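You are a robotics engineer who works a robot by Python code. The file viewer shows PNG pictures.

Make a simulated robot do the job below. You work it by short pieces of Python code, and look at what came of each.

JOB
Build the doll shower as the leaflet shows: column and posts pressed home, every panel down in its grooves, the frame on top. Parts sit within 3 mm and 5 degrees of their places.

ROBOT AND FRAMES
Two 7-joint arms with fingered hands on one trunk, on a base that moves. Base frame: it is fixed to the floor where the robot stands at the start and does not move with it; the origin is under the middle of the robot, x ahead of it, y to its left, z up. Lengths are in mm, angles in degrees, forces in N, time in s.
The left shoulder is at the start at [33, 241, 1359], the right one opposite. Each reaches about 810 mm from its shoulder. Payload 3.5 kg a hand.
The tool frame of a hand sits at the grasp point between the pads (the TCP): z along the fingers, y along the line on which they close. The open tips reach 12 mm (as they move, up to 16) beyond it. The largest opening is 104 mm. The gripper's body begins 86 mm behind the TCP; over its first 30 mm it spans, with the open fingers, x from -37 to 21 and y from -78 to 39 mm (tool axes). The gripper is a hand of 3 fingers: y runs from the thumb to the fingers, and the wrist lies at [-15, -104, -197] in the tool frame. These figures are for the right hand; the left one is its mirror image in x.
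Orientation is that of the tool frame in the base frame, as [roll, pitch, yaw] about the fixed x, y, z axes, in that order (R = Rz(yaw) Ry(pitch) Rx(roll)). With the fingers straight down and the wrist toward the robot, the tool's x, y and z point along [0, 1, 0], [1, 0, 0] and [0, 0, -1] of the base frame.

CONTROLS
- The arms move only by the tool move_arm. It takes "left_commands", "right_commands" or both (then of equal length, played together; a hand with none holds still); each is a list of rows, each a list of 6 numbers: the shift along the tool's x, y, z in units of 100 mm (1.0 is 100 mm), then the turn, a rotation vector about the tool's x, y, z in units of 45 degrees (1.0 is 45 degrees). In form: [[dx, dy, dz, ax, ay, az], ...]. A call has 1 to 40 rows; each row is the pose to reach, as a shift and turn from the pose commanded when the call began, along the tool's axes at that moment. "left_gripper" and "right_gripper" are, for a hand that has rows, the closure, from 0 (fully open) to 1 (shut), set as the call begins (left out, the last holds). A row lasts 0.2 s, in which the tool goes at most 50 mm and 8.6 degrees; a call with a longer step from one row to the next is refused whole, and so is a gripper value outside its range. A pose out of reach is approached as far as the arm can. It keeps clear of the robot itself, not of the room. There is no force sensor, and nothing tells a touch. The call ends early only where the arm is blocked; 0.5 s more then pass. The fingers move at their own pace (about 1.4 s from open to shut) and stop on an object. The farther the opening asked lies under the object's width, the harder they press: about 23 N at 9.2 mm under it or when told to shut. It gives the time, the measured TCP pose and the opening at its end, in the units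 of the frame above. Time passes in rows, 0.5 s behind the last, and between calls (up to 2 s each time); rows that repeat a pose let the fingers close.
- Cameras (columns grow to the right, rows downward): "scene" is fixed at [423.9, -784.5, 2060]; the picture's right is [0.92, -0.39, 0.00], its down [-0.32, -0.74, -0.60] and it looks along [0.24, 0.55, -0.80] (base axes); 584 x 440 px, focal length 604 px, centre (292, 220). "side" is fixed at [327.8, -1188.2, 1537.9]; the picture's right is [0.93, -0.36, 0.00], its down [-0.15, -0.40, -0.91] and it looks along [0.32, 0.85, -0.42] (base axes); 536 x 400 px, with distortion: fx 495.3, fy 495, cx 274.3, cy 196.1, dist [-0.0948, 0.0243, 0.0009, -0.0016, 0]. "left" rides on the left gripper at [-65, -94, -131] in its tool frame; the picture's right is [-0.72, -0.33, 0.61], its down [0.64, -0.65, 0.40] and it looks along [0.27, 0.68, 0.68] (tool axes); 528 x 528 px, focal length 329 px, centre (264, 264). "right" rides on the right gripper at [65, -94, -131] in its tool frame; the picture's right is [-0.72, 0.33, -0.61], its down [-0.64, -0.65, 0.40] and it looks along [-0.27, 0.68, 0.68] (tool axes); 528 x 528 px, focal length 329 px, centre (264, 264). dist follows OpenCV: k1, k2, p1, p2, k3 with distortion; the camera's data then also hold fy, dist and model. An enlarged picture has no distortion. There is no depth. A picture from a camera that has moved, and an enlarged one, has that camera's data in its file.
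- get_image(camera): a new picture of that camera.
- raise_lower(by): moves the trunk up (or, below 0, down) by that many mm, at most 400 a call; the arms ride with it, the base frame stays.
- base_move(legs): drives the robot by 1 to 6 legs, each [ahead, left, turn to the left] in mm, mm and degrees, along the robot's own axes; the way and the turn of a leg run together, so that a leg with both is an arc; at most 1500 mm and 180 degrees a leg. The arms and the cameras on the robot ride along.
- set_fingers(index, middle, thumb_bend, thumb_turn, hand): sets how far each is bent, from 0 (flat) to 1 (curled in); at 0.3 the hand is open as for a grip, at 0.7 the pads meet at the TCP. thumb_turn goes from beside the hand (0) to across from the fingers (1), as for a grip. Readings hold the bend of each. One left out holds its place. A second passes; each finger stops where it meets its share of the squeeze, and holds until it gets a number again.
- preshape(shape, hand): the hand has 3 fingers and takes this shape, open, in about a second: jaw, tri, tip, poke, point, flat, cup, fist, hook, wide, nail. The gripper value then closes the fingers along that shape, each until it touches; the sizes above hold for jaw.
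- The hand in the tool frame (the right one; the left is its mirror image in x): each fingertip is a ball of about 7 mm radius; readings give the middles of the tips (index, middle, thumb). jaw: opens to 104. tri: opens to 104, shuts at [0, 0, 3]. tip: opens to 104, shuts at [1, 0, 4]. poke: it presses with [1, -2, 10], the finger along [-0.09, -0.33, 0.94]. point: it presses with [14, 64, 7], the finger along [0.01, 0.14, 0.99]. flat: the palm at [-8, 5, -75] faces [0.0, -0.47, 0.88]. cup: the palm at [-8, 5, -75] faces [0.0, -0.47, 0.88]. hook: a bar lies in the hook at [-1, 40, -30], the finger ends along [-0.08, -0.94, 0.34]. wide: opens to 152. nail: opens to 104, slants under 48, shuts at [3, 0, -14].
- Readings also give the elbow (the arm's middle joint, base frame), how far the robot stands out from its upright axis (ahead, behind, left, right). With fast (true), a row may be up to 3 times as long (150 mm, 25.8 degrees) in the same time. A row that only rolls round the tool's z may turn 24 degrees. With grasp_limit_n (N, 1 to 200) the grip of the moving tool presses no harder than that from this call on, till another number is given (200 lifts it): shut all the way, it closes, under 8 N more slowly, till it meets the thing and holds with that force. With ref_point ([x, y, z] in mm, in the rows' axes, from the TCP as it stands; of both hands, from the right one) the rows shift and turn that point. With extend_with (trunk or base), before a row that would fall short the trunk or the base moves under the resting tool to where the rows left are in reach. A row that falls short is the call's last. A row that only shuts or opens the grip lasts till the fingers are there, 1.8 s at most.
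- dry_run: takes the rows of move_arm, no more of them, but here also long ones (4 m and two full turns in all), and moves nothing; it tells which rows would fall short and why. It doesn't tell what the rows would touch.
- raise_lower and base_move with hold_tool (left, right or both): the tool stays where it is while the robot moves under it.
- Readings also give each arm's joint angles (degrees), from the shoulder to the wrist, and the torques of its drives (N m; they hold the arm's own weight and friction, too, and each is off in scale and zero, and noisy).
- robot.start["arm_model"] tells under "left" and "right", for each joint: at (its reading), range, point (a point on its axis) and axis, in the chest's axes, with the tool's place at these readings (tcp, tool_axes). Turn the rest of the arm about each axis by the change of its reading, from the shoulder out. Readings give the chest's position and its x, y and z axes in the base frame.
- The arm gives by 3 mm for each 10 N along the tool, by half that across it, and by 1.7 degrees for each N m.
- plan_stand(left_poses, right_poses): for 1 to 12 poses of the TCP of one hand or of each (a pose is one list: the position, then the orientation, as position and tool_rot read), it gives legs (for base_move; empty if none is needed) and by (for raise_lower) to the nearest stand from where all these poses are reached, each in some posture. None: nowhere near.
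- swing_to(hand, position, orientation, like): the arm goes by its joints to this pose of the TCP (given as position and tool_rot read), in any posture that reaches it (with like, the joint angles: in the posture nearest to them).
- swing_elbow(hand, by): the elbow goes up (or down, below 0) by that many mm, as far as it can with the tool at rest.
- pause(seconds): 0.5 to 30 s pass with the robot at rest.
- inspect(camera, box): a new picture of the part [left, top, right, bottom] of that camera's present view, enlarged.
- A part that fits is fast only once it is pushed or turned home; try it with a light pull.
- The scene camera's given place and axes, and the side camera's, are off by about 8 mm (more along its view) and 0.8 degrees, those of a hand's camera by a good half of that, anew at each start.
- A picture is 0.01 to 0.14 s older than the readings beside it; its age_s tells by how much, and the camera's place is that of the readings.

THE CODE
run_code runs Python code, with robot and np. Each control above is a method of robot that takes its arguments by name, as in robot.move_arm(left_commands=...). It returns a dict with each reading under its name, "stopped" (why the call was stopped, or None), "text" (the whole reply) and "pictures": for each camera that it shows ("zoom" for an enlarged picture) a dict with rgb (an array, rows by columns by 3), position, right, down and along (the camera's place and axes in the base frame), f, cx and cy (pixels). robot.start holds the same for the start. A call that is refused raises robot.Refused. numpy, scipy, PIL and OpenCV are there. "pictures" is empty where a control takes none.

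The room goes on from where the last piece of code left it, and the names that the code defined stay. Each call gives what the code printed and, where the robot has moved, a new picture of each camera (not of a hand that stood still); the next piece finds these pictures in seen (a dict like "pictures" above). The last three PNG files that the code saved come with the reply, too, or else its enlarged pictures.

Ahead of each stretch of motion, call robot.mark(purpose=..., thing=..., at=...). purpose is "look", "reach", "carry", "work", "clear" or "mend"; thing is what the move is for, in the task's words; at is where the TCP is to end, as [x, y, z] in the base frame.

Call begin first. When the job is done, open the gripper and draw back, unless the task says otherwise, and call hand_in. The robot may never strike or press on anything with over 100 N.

Request:
begin()

```text
The code runs in /workdir/runs/start0.
clock: 0.0
left_position: [368.4, 176.8, 1092.5]
left_tool_rot: [-179.8, 0.0, 90.0]
left_gripper_width: 103.7
left_shape: jaw
left_bend: [0.3, 0.3, 0.3, 0.97]
left_fingertips: [[-6.3, 58.2, 2.9], [10.7, 58.8, 4.4], [-0.1, -58.8, 1.9]]
left_joint angles: [11.7, 6.8, -15.4, 141.5, -1.4, -113.3, 16.2]
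left_joint torques: [6.48, -0.23, 0.88, 3.31, -0.19, 0.6, 0.06]
left_elbow: [113.4, 268.9, 1069.0]
right_position: [416.5, -211.0, 1144.2]
right_tool_rot: [-180.0, 0.0, 89.9]
right_gripper_width: 103.5
right_shape: jaw
right_bend: [0.3, 0.3, 0.3, 0.97]
right_fingertips: [[6.1, 58.4, 3.5], [-10.5, 59.2, 4.1], [0.0, -58.7, 2.0]]
right_joint angles: [54.4, 52.8, -51.1, 134.1, -136.3, 95.5, -116.4]
right_joint torques: [8.46, 4.46, 5.29, 1.81, -0.45, -0.35, -0.05]
right_elbow: [202.4, -465.2, 1250.1]
trunk travel left (down, up): [-454.0, 300.0]
robot x, y, heading: [1.0, 3.0, 0.3]
stands out: [493.0, 240.0, 328.0, 540.0]
chest position: [13.3, -0.6, 1360.8]
chest axes: [[0.9993, 0.0, -0.0374], [0.0, 1.0, 0.0], [0.0374, 0.0, 0.9993]]
at 0 s; pictures: scene, right, left, side
```

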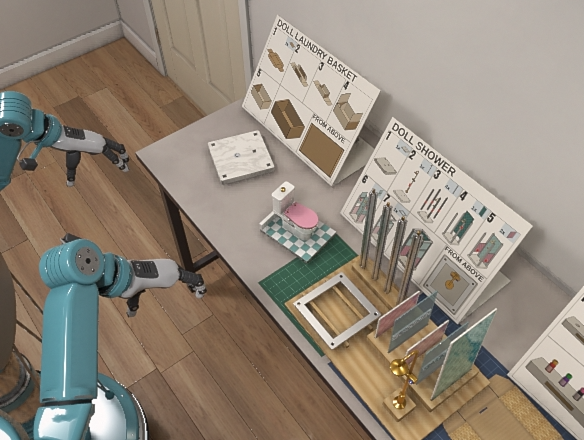

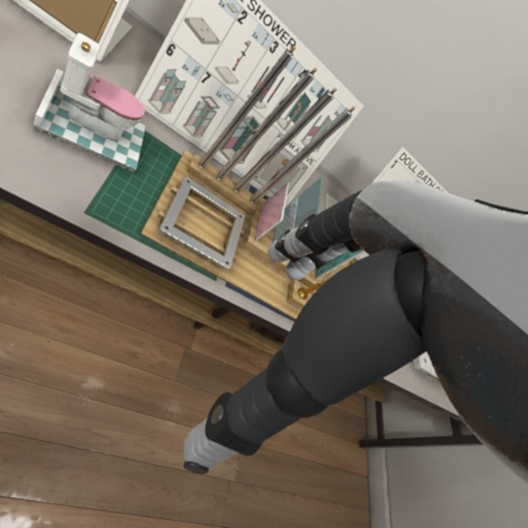

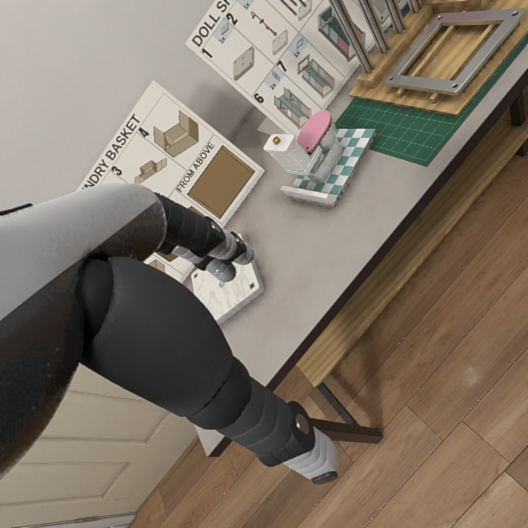

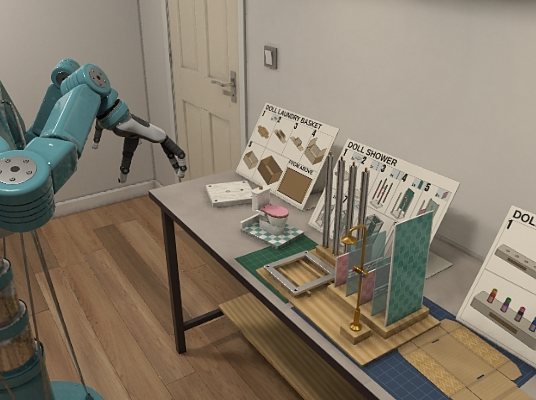

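```python
from PIL import Image
import os, json
print(os.getcwd())
print({k:(v if k not in('pictures',) else list(v.keys())) for k,v in robot.start.items()})
def insp(cam, box, name=None):
    r = robot.inspect(camera=cam, box=box)
    p = r['pictures']['zoom']
    if name: Image.fromarray(p['rgb']).save(name)
    return p
p1=insp('scene',[335,110,535,330],'a1.png')
p2=insp('scene',[280,260,500,440],'a2.png')
p3=insp('scene',[195,115,295,200],'a3.png')
print(p1['rgb'].shape, {k:v for k,v in p1.items() if k!='rgb'})
```

```text
/workdir/runs/start0
{'stopped': None, 'text': 'clock: 0.0\nleft_position: [368.4, 176.8, 1092.5]\nleft_tool_rot: [-179.8, 0.0, 90.0]\nleft_gripper_width: 103.7\nleft_shape: jaw\nleft_bend: [0.3, 0.3, 0.3, 0.97]\nleft_fingertips: [[-6.3, 58.2, 2.9], [10.7, 58.8, 4.4], [-0.1, -58.8, 1.9]]\nleft_joint angles: [11.7, 6.8, -15.4, 141.5, -1.4, -113.3, 16.2]\nleft_joint torques: [6.48, -0.23, 0.88, 3.31, -0.19, 0.6, 0.06]\nleft_elbow: [113.4, 268.9, 1069.0]\nright_position: [416.5, -211.0, 1144.2]\nright_tool_rot: [-180.0, 0.0, 89.9]\nright_gripper_width: 103.5\nright_shape: jaw\nright_bend: [0.3, 0.3, 0.3, 0.97]\nright_fingertips: [[6.1, 58.4, 3.5], [-10.5, 59.2, 4.1], [0.0, -58.7, 2.0]]\nright_joint angles: [54.4, 52.8, -51.1, 134.1, -136.3, 95.5, -116.4]\nright_joint torques: [8.46, 4.46, 5.29, 1.81, -0.45, -0.35, -0.05]\nright_elbow: [202.4, -465.2, 1250.1]\ntrunk travel left (down, up): [-454.0, 300.0]\nrobot x, y, heading: [1.0, 3.0, 0.3]\nstands out: [493.0, 240.0, 328.0, 540.0]\nchest position: [13.3, -0.6, 1360.8]\nchest axes: [[0.9993, 0.0, -0.0374], [0.0, 1.0, 0.0], [0.0374, 0.0, 0.9993]]', 'clock': 0.0, 'left_position': [368.4, 176.8, 1092.5], 'left_tool_rot': [-179.8, 0.0, 90.0], 'left_gripper_width': 103.7, 'left_shape': 'jaw', 'left_bend':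 [0.3, 0.3, 0.3, 0.97], 'left_fingertips': [[-6.3, 58.2, 2.9], [10.7, 58.8, 4.4], [-0.1, -58.8, 1.9]], 'left_joint angles': [11.7, 6.8, -15.4, 141.5, -1.4, -113.3, 16.2], 'left_joint torques': [6.48, -0.23, 0.88, 3.31, -0.19, 0.6, 0.06], 'left_elbow': [113.4, 268.9, 1069.0], 'right_position': [416.5, -211.0, 1144.2], 'right_tool_rot': [-180.0, 0.0, 89.9], 'right_gripper_width': 103.5, 'right_shape': 'jaw', 'right_bend': [0.3, 0.3, 0.3, 0.97], 'right_fingertips': [[6.1, 58.4, 3.5], [-10.5, 59.2, 4.1], [0.0, -58.7, 2.0]], 'right_joint angles': [54.4, 52.8, -51.1, 134.1, -136.3, 95.5, -116.4], 'right_joint torques': [8.46, 4.46, 5.29, 1.81, -0.45, -0.35, -0.05], 'right_elbow': [202.4, -465.2, 1250.1], 'trunk travel left (down, up)': [-454.0, 300.0], 'robot x, y, heading': [1.0, 3.0, 0.3], 'stands out': [493.0, 240.0, 328.0, 540.0], 'chest position': [13.3, -0.6, 1360.8], 'chest axes': [[0.9993, 0.0, -0.0374], [0.0, 1.0, 0.0], [0.0374, 0.0, 0.9993]], 'pictures': ['scene', 'right', 'left', 'side'], 'arm_model': {'left': {'at': [11.66, 6.78, -15.45, 141.53, -1.37, -113.31, 16.25], 'range': [[-66.0, 170.0], [-23.0, 147.0], [-147.0, 147.0], [2.0, 144.0], [-164.0, 164.0], [-115.0, 115.0], [-172.0, 172.0]], 'point': [[20.0, 173.5, 0.0], [20.0, 240.5, 0.0], [38.2, 251.2, -88.0], [107.8, 268.5, -288.6], [171.5, 241.8, -225.4], [253.6, 193.1, -61.9], [288.4, 193.1, -104.6]], 'axis': [[0.0, -1.0, 0.0], [0.9794, 0.0, 0.2022], [-0.2007, -0.1181, 0.9725], [-0.2379, -0.9571, -0.1653], [-0.434, 0.257, -0.8635], [-0.2171, -0.96, -0.1767], [-0.6312, 0.0, 0.7756]], 'slides': [False, False, False, False, False, False, False], 'tcp': [365.4, 178.0, -255.1], 'tool_axes': [[0.0, 1.0, 0.0], [0.9993, 0.0, 0.0374], [0.0374, 0.0, -0.9993]]}, 'right': {'at': [54.41, 52.79, -51.07, 134.06, -136.31, 95.46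, -116.37], 'range': [[-66.0, 170.0], [-23.0, 147.0], [-147.0, 147.0], [2.0, 144.0], [-164.0, 164.0], [-115.0, 115.0], [-172.0, 172.0]], 'point': [[20.0, -173.5, 0.0], [20.0, -240.5, 0.0], [64.5, -312.6, -31.8], [193.3, -467.2, -101.8], [246.0, -394.8, -74.6], [299.6, -225.9, -7.8], [334.3, -225.9, -50.5]], 'axis': [[0.0, -1.0, 0.0], [-0.582, 0.0, -0.8132], [0.4918, -0.7964, -0.352], [0.0457, -0.38, 0.9238], [0.2828, 0.8919, 0.3529], [-0.6949, 0.4441, -0.5656], [0.6312, 0.0, -0.7756]], 'slides': [False, False, False, False, False, False, False], 'tcp': [411.3, -210.8, -201.0], 'tool_axes': [[-0.0001, 1.0, -0.0001], [0.9993, 0.0001, 0.0374], [0.0374, -0.0001, -0.9993]]}}}
(440, 584, 3) {'position': array([ 423.9, -784.5, 2060. ]), 'right': array([ 0.9188, -0.3947,  0.    ]), 'down': array([-0.3169, -0.7377, -0.5962]), 'along': array([ 0.2353,  0.5478, -0.8029]), 'f': 1208.9, 'cx': 6.0, 'cy': 220.0, 'age_s': 0.105}
at 0 s; pictures: a1.png, a2.png, a3.png
```

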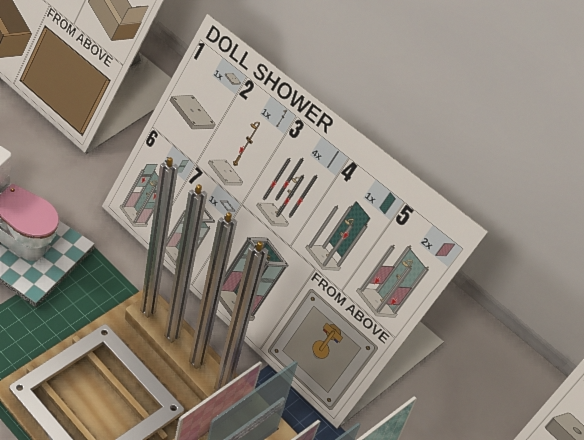

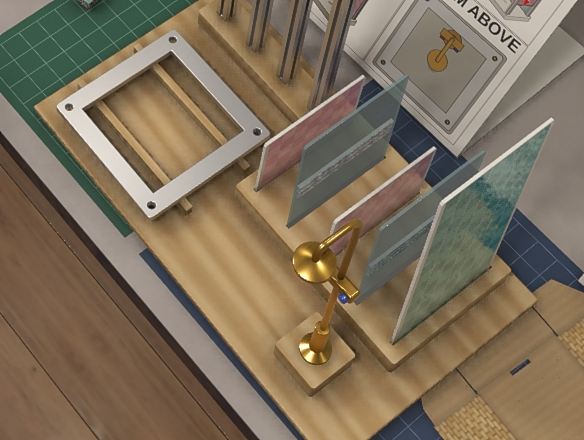

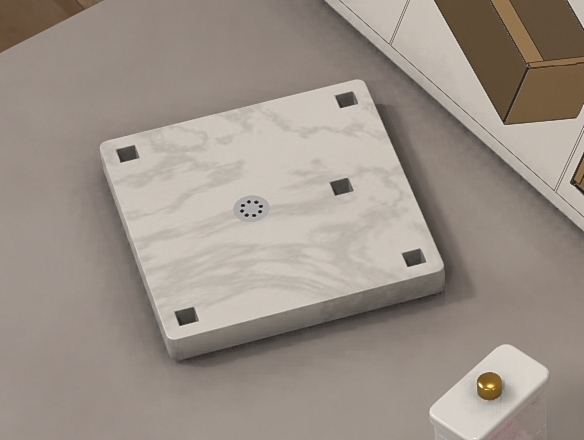

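```python
p=insp('scene',[365,125,455,193],'a1.png')
p=insp('scene',[425,180,525,275],'a2.png')
p=insp('scene',[410,240,500,325],'a3.png')
```

```text
at 0 s; pictures: a1.png, a2.png, a3.png
```

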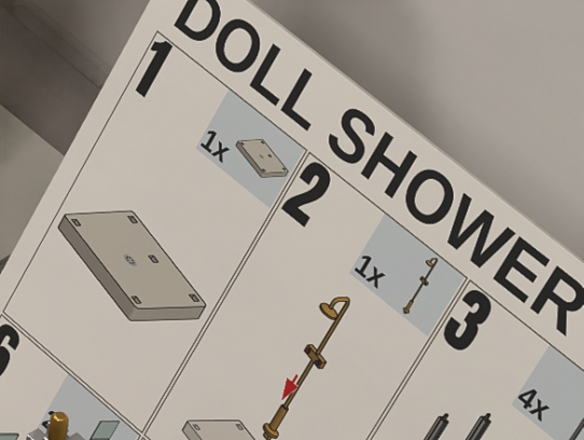

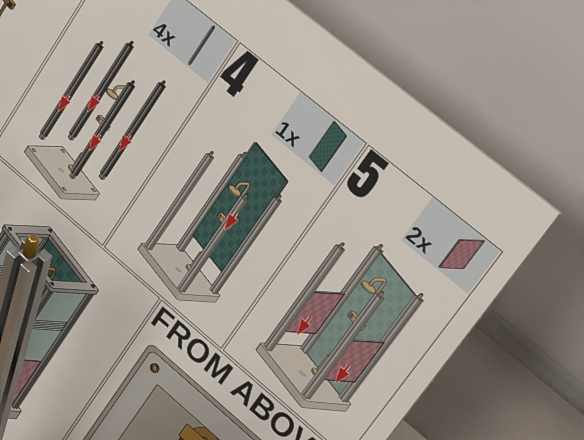

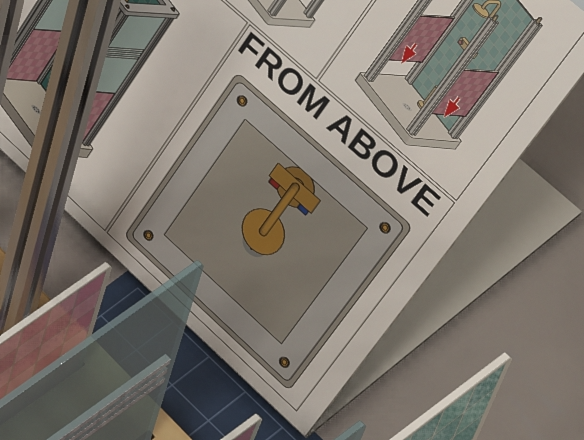

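```python
p=insp('scene',[340,170,440,275],'a1.png')
p=insp('left',[230,30,370,140],'a2.png')
p=insp('right',[135,0,335,190],'a3.png')
```

```text
at 0 s; pictures: a1.png, a2.png, a3.png
```

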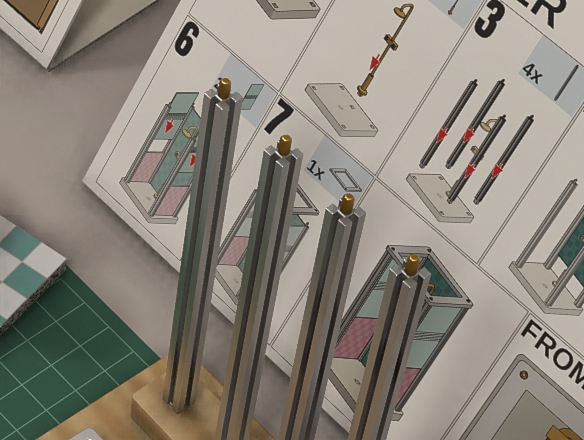

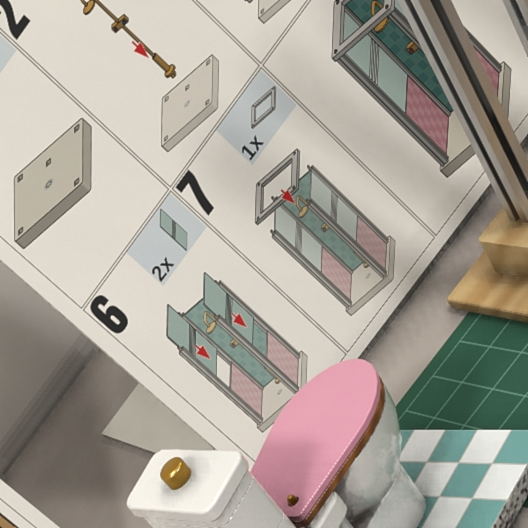

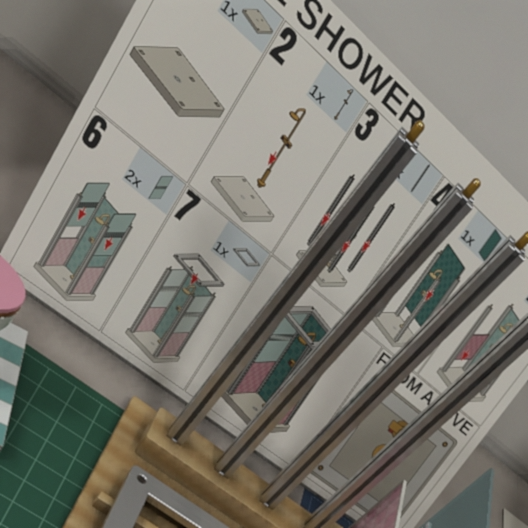

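```python
p=insp('side',[300,140,460,350],'a1.png')
p=insp('side',[315,215,405,345],'a2.png')
p=insp('side',[195,165,285,232],'a3.png')
```

```text
at 0 s; pictures: a1.png, a2.png, a3.png
```

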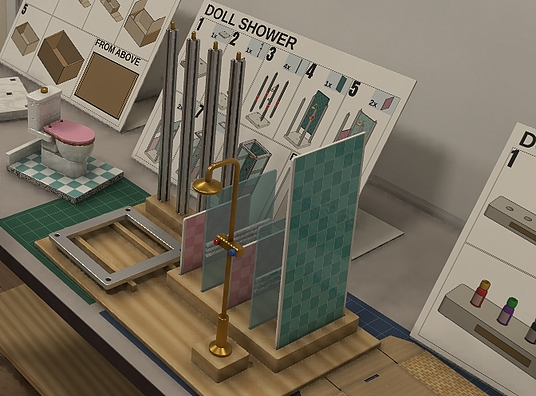

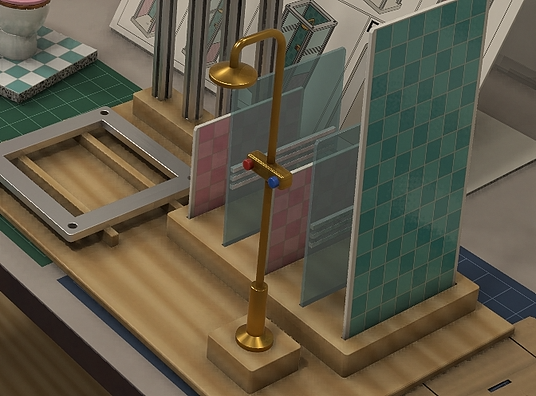

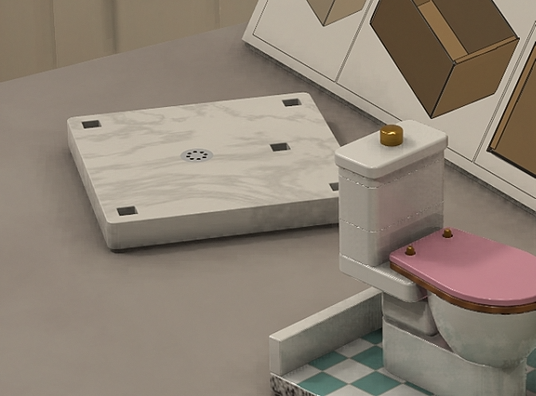

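```python
p=insp('scene',[360,182,430,242],'a1.png')
p=insp('scene',[350,245,430,310],'a2.png')
p=insp('scene',[370,340,450,425],'a3.png')
```

```text
at 0 s; pictures: a1.png, a2.png, a3.png
```

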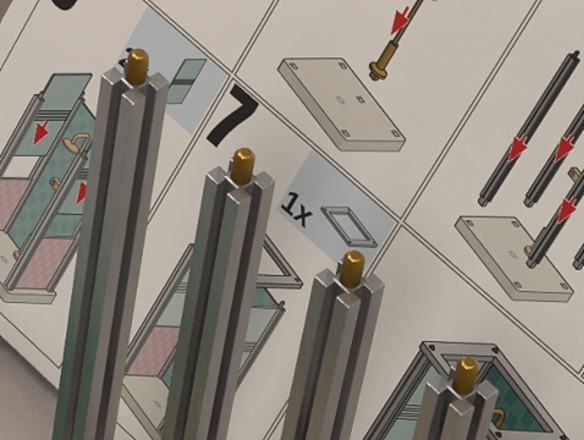

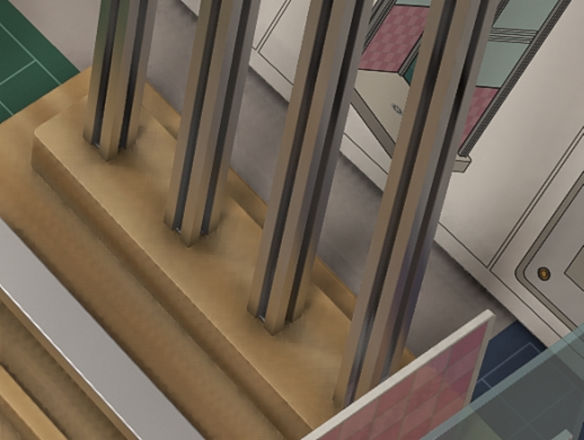

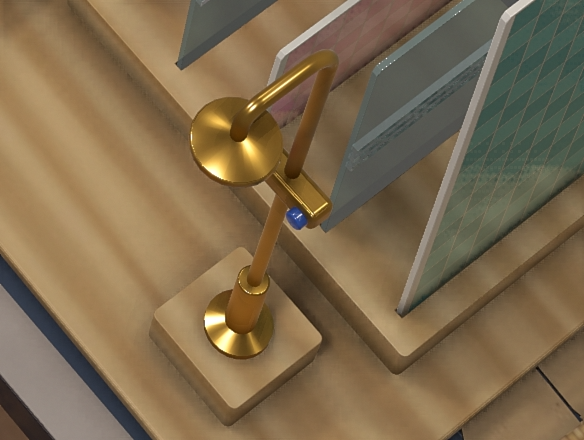

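```python
import pickle, cv2
from scipy.spatial.transform import Rotation as Rot
from scipy.optimize import least_squares
np.set_printoptions(precision=2, suppress=True, linewidth=160)
Z={}
def zoom(cam, cx, cy, key, mag=6):
    W,H={'scene':(584,440),'side':(536,400),'left':(528,528),'right':(528,528)}[cam]
    w,h=W/mag,H/mag
    l=min(max(0,cx-w/2),W-w); t=min(max(0,cy-h/2),H-h)
    r=robot.inspect(camera=cam, box=[int(round(l)),int(round(t)),int(round(l+w)),int(round(t+h))])
    p=dict(r['pictures']['zoom']); p['cam']=cam
    Z[key]=p
    return p
def camR(p): return np.array([p['right'],p['down'],p['along']],float)
def proj(p,X):
    X=np.atleast_2d(X).astype(float)
    c=(X-np.array(p['position']))@camR(p).T
    return np.c_[p['cx']+p['f']*c[:,0]/c[:,2], p['cy']+p['f']*c[:,1]/c[:,2]]
def ray(p,uv):
    d=np.array([(uv[0]-p['cx'])/p['f'],(uv[1]-p['cy'])/p['f'],1.0])@camR(p)
    return np.array(p['position'],float), d/np.linalg.norm(d)
def tri(obs):
    A=np.zeros((3,3));b=np.zeros(3);rs=[]
    for p,uv in obs:
        o,d=ray(p,uv);M=np.eye(3)-np.outer(d,d);A+=M;b+=M@o;rs.append((o,M))
    X=np.linalg.solve(A,b)
    return X,[round(float(np.linalg.norm(M@(X-o))),1) for o,M in rs]
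def onz(p,uv,z):
    o,d=ray(p,uv);return o+d*(z-o[2])/d[2]
def show(p,name,box=None,s=2,grid=True,pts=None,lines=None):
    im=p['rgb'] if isinstance(p,dict) else p
    if box is None: box=[0,0,im.shape[1],im.shape[0]]
    l,t,r,b=[int(v) for v in box]
    l=max(l,0);t=max(t,0);r=min(r,im.shape[1]);b=min(b,im.shape[0])
    c=cv2.resize(np.ascontiguousarray(im[t:b,l:r]),None,fx=s,fy=s,interpolation=cv2.INTER_CUBIC)
    if grid:
        st=50 if s<=2 else (20 if s<=5 else 10)
        for x in range((l//st+1)*st,r,st):
            cv2.line(c,(int((x-l)*s),0),(int((x-l)*s),8),(255,0,0),1);cv2.putText(c,str(x),(int((x-l)*s)-10,20),0,0.35,(255,0,0),1)
        for y in range((t//st+1)*st,b,st):
            cv2.line(c,(0,int((y-t)*s)),(8,int((y-t)*s)),(255,0,0),1);cv2.putText(c,str(y),(10,int((y-t)*s)+4),0,0.35,(255,0,0),1)
    f=lambda u:(int(round(((u[0]-l)*s-0.5)*16)),int(round(((u[1]-t)*s-0.5)*16)))
    if lines is not None:
        for a,bb in lines: cv2.line(c,f(a),f(bb),(255,0,255),1,cv2.LINE_AA,4)
    if pts is not None:
        for u in pts: cv2.circle(c,f(u),3*16,(0,255,0),1,cv2.LINE_AA,4)
    if name: Image.fromarray(c).save(name)
    return c
for k,v in robot.start['pictures'].items(): print(k,{a:b for a,b in v.items() if a!='rgb'})
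zoom('scene',241,157,'sc_base');zoom('side',232,195,'sd_base');zoom('left',228,285,'l_base',4)
show(Z['sc_base'],'a1.png');show(Z['sd_base'],'a2.png');show(Z['l_base'],'a3.png')
```

```text
scene {'position': array([ 423.9, -784.5, 2060. ]), 'right': array([ 0.92, -0.39,  0.  ]), 'down': array([-0.32, -0.74, -0.6 ]), 'along': array([ 0.24,  0.55, -0.8 ]), 'f': 604.4, 'cx': 292.0, 'cy': 220.0, 'age_s': 0.105}
right {'position': array([ 323.9, -145.1, 1273.4]), 'right': array([ 0.33, -0.72,  0.61]), 'down': array([-0.65, -0.64, -0.4 ]), 'along': array([ 0.68, -0.27, -0.68]), 'f': 328.9, 'cx': 264.0, 'cy': 264.0, 'age_s': 0.036}
left {'position': array([ 274.3,  112.6, 1223.2]), 'right': array([-0.33, -0.72, -0.61]), 'down': array([-0.65,  0.64, -0.4 ]), 'along': array([ 0.68,  0.27, -0.68]), 'f': 328.9, 'cx': 264.0, 'cy': 264.0, 'age_s': 0.02}
side {'position': array([  327.8, -1188.2,  1537.9]), 'right': array([ 0.93, -0.36,  0.  ]), 'down': array([-0.15, -0.4 , -0.91]), 'along': array([ 0.32,  0.85, -0.42]), 'f': 495.3, 'cx': 274.3, 'cy': 196.1, 'fy': 495.0, 'dist': array([-0.09,  0.02,  0.  , -0.  ,  0.  ]), 'model': 'radial', 'age_s': 0.107}
at 0 s; pictures: a1.png, a2.png, a3.png
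```

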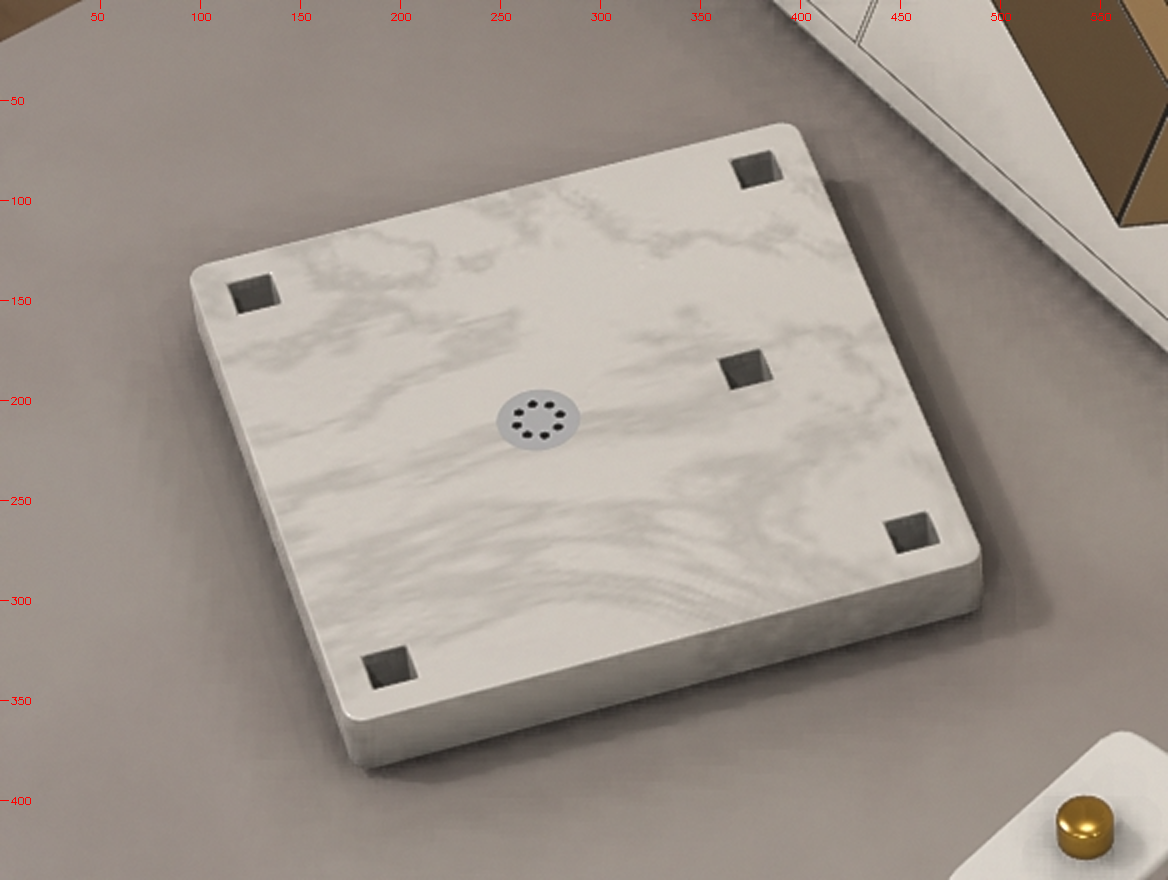

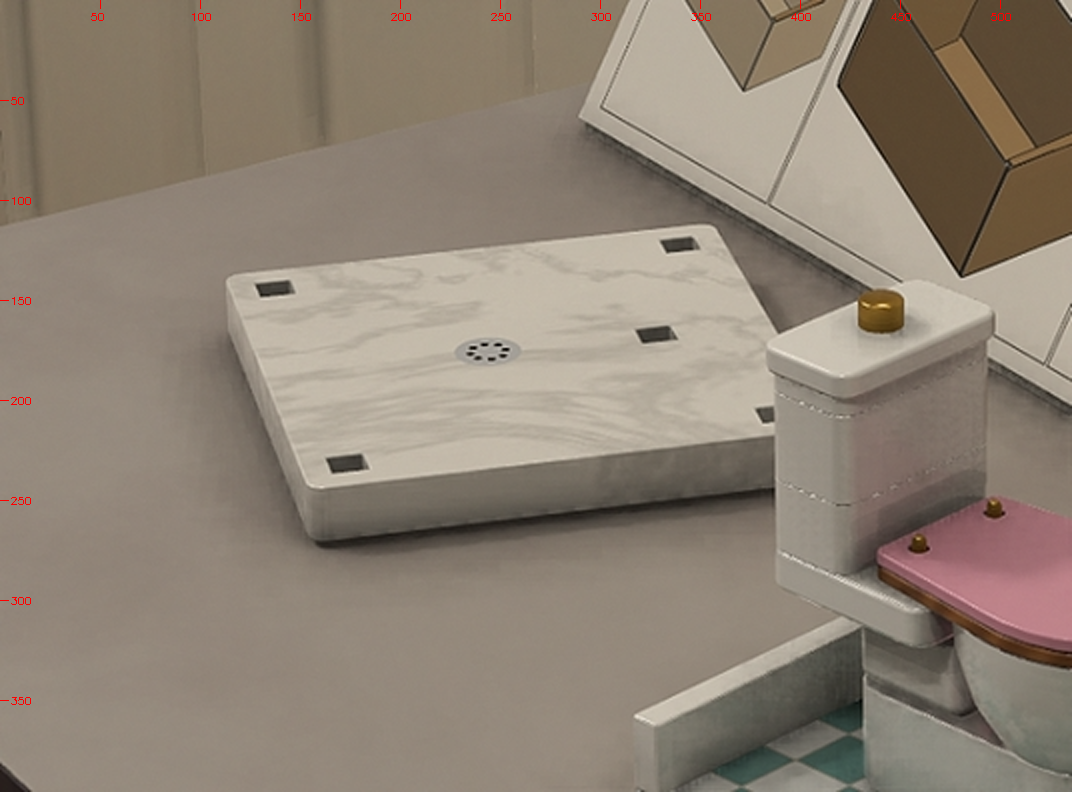

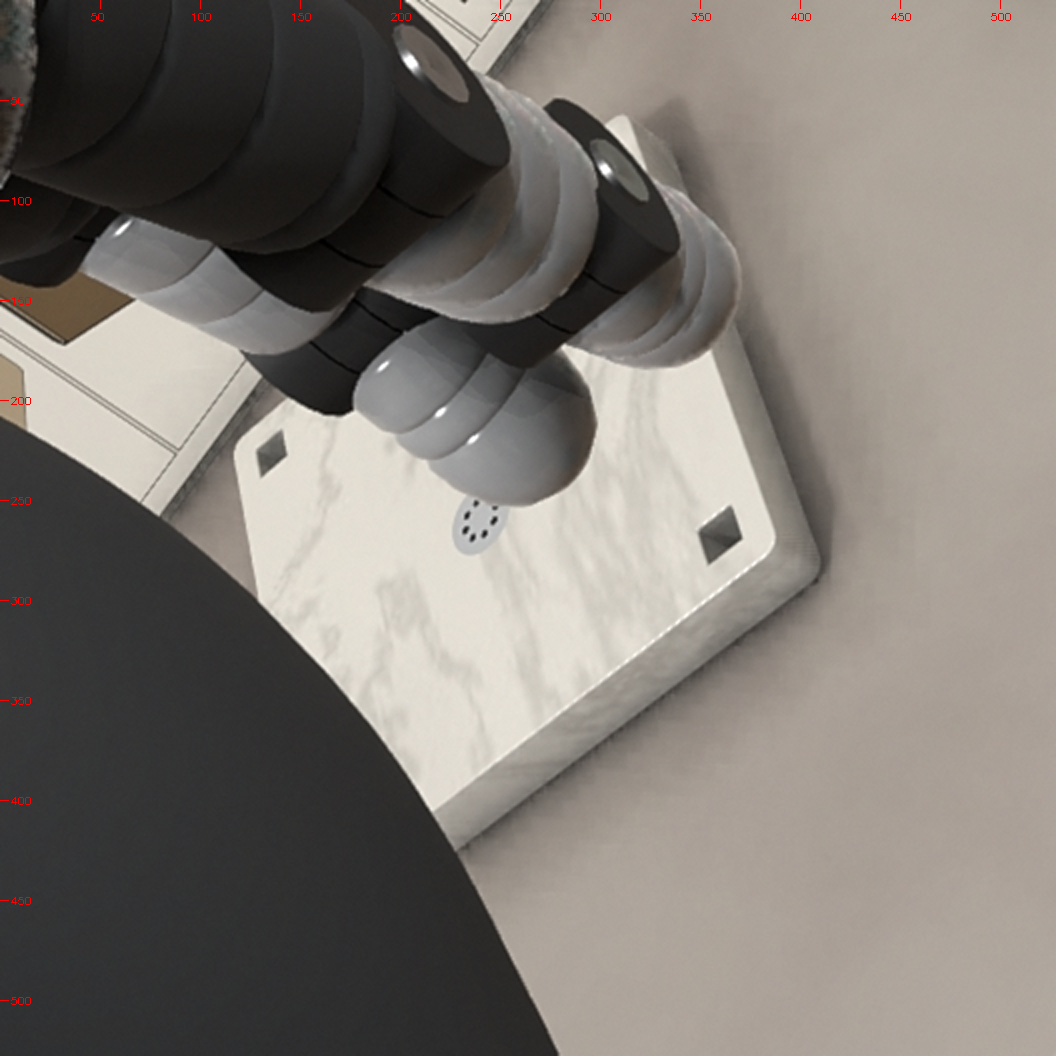

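```python
zoom('scene',337,311,'sc_frame');zoom('side',300,273,'sd_frame');zoom('left',460,55,'l_frame',3.6);zoom('right',203,223,'r_frame',5)
show(Z['sc_frame'],'a1.png');show(Z['sd_frame'],'a2.png');show(Z['l_frame'],'a3.png')
```

```text
at 0 s; pictures: a1.png, a2.png, a3.png
```

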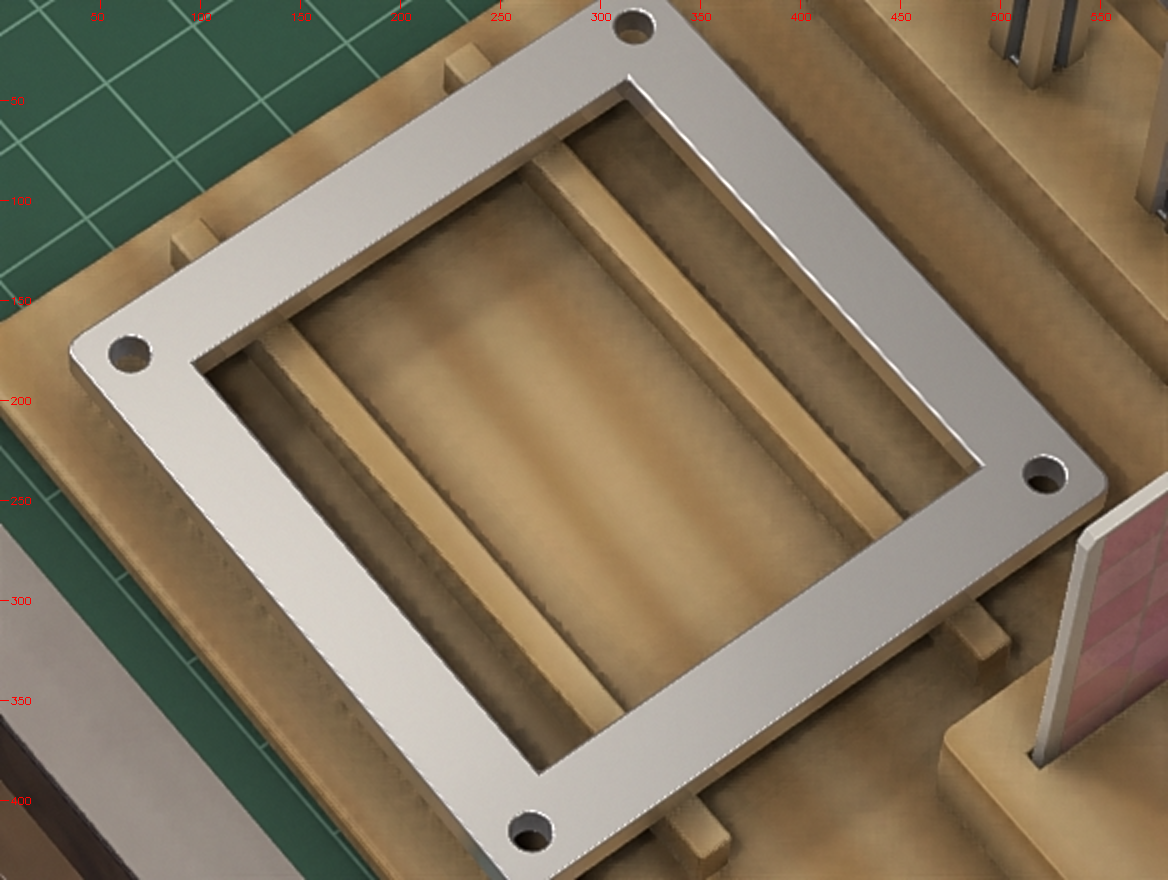

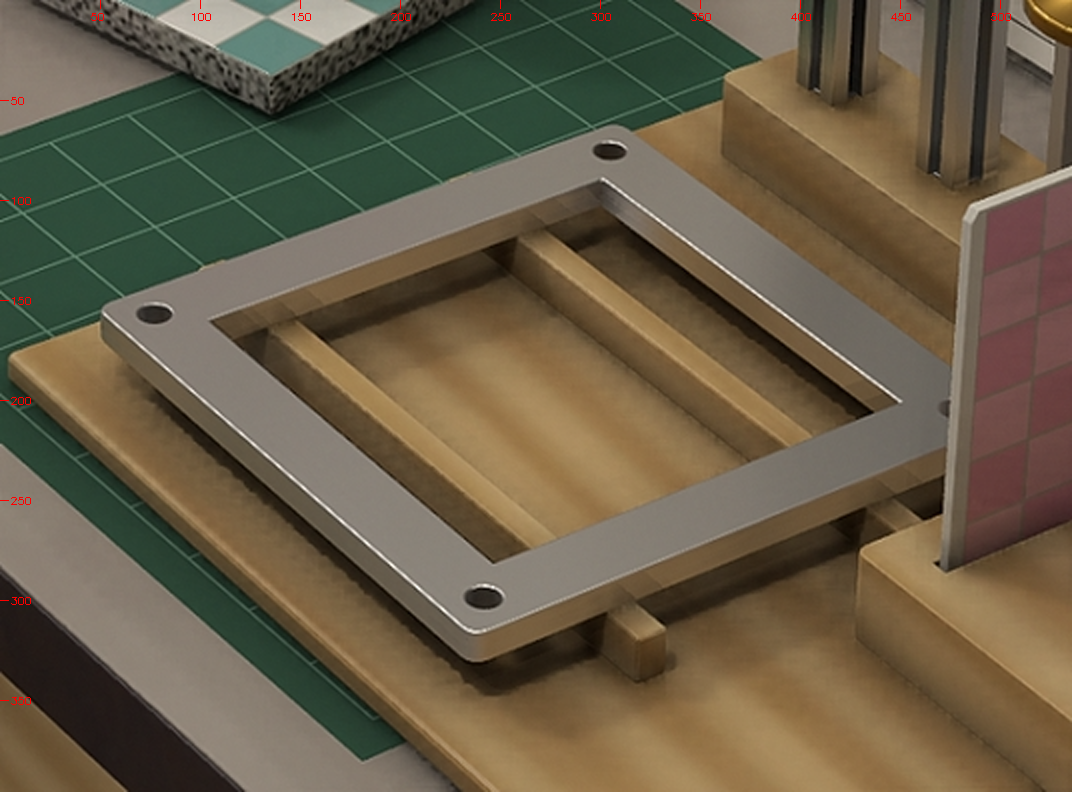

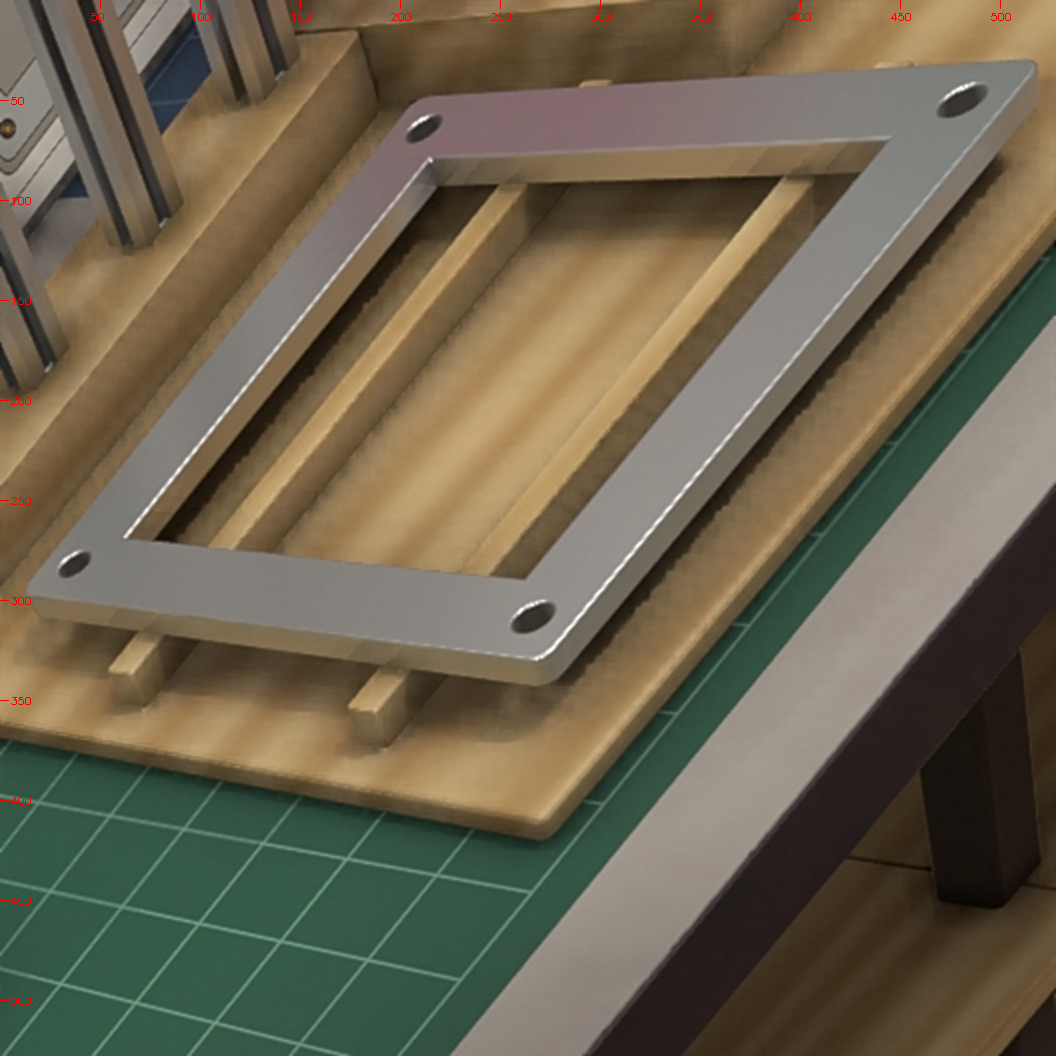

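```python
zoom('scene',395,212,'sc_pt');zoom('side',348,175,'sd_pt');zoom('right',322,80,'r_pt',6)
show(Z['r_frame'],'a1.png');show(Z['sc_pt'],'a2.png');show(Z['sd_pt'],'a3.png')
```

```text
at 0 s; pictures: a1.png, a2.png, a3.png
```

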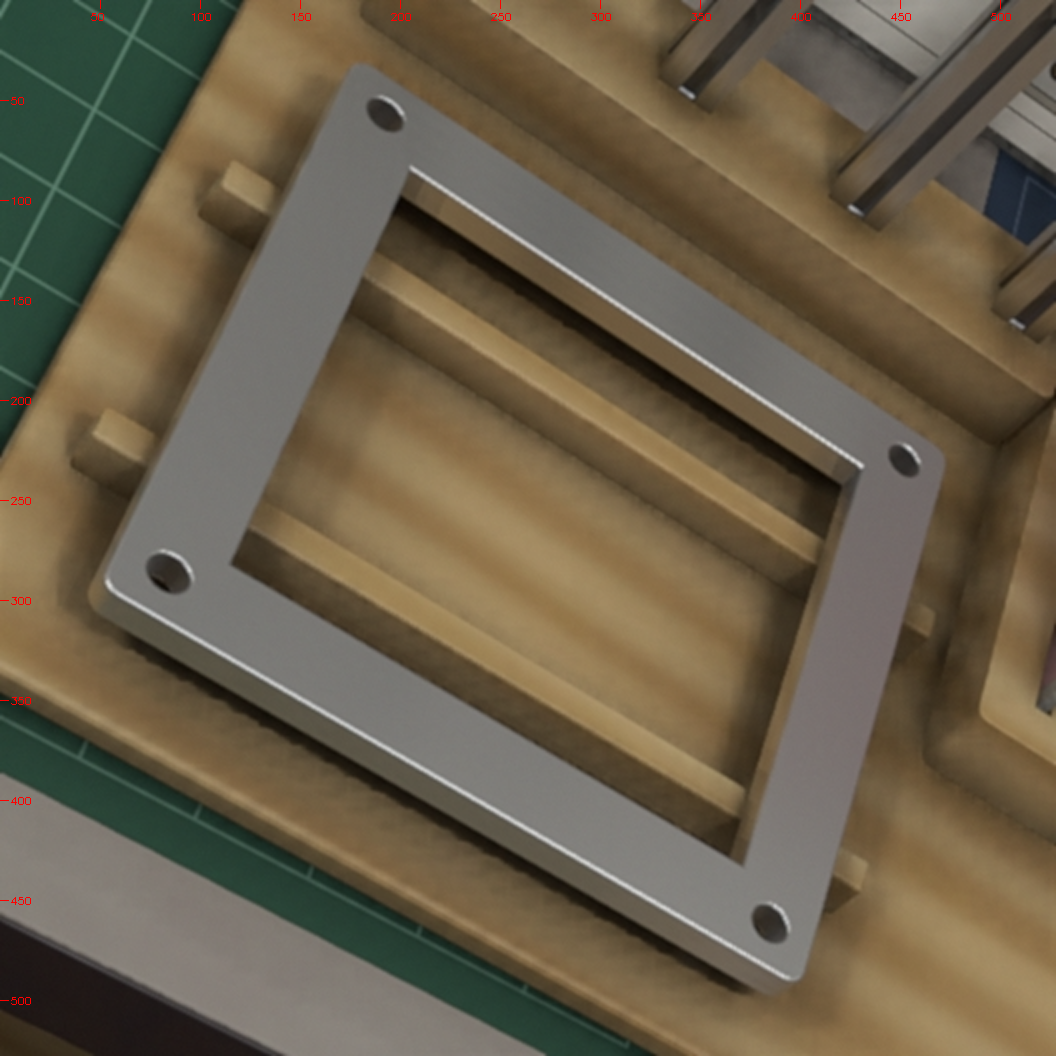

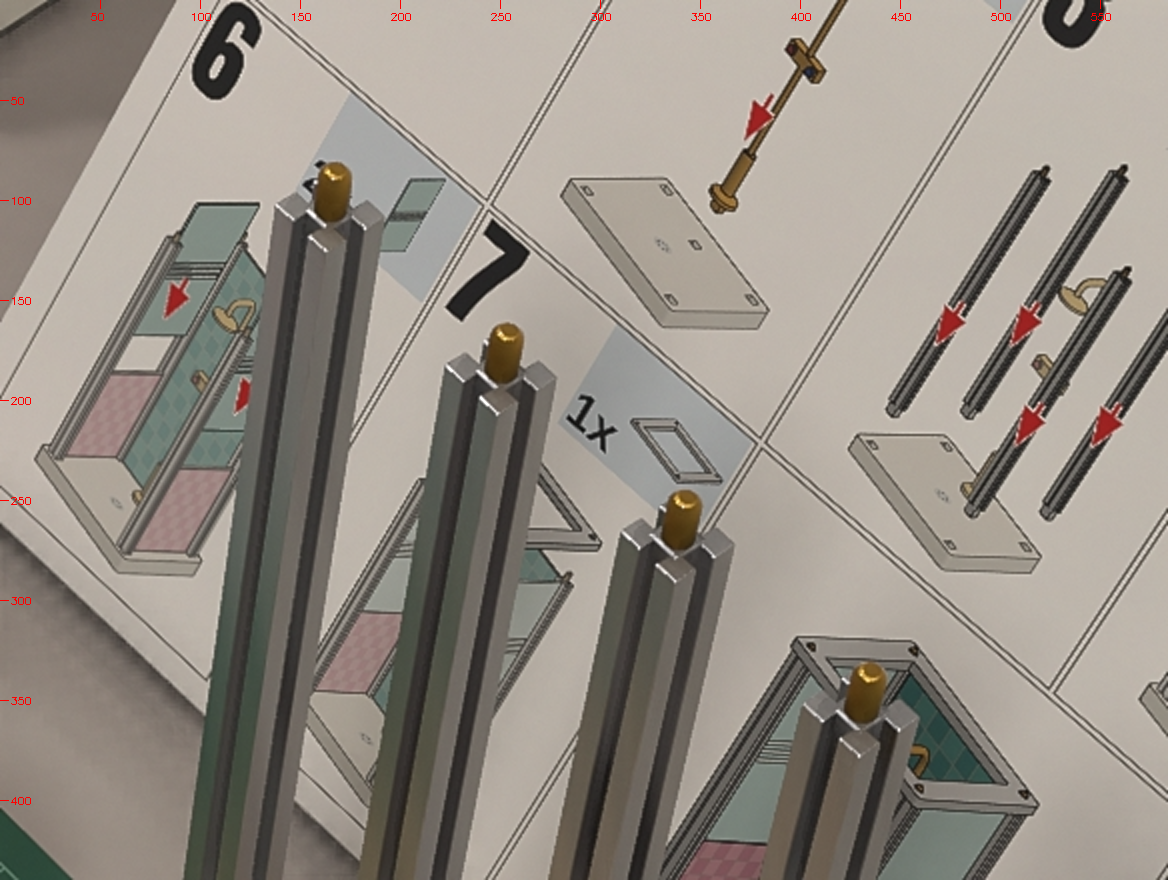

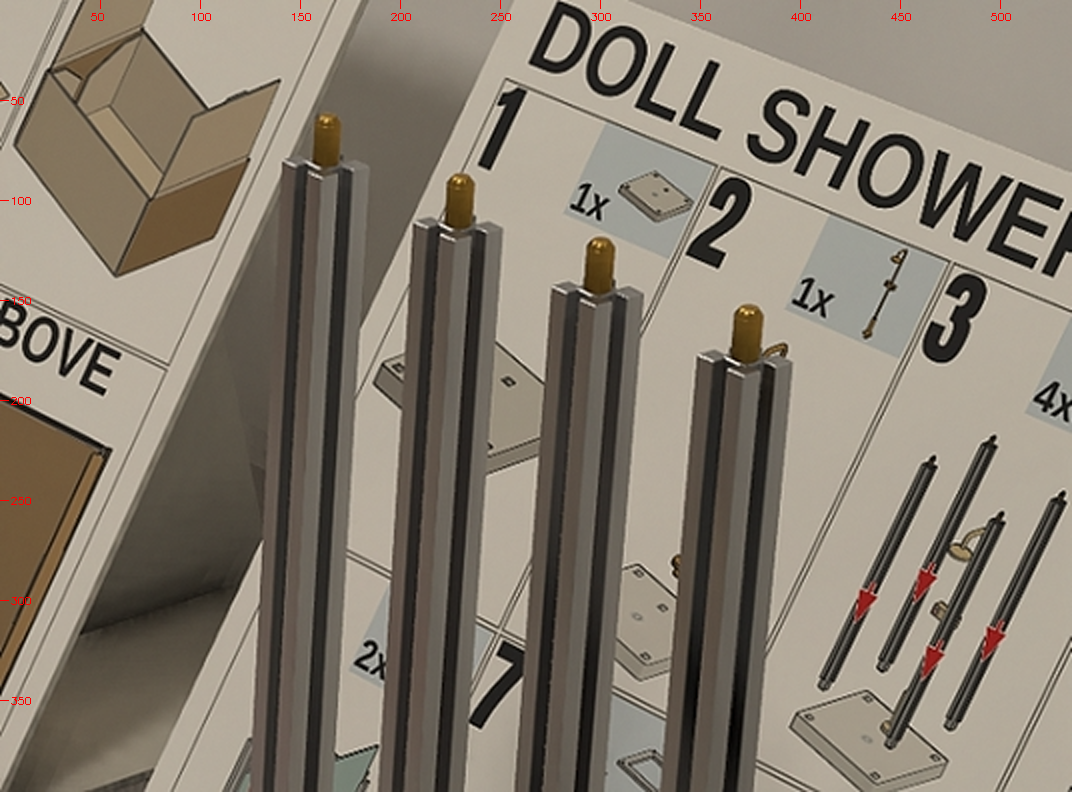

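```python
zoom('right',232,180,'r_pf',6);zoom('scene',388,280,'sc_pf');zoom('side',343,245,'sd_pf')
show(Z['r_pt'],'a1.png');show(Z['r_pf'],'a2.png');show(Z['sc_pf'],'a3.png')
```

```text
at 0 s; pictures: a1.png, a2.png, a3.png
```

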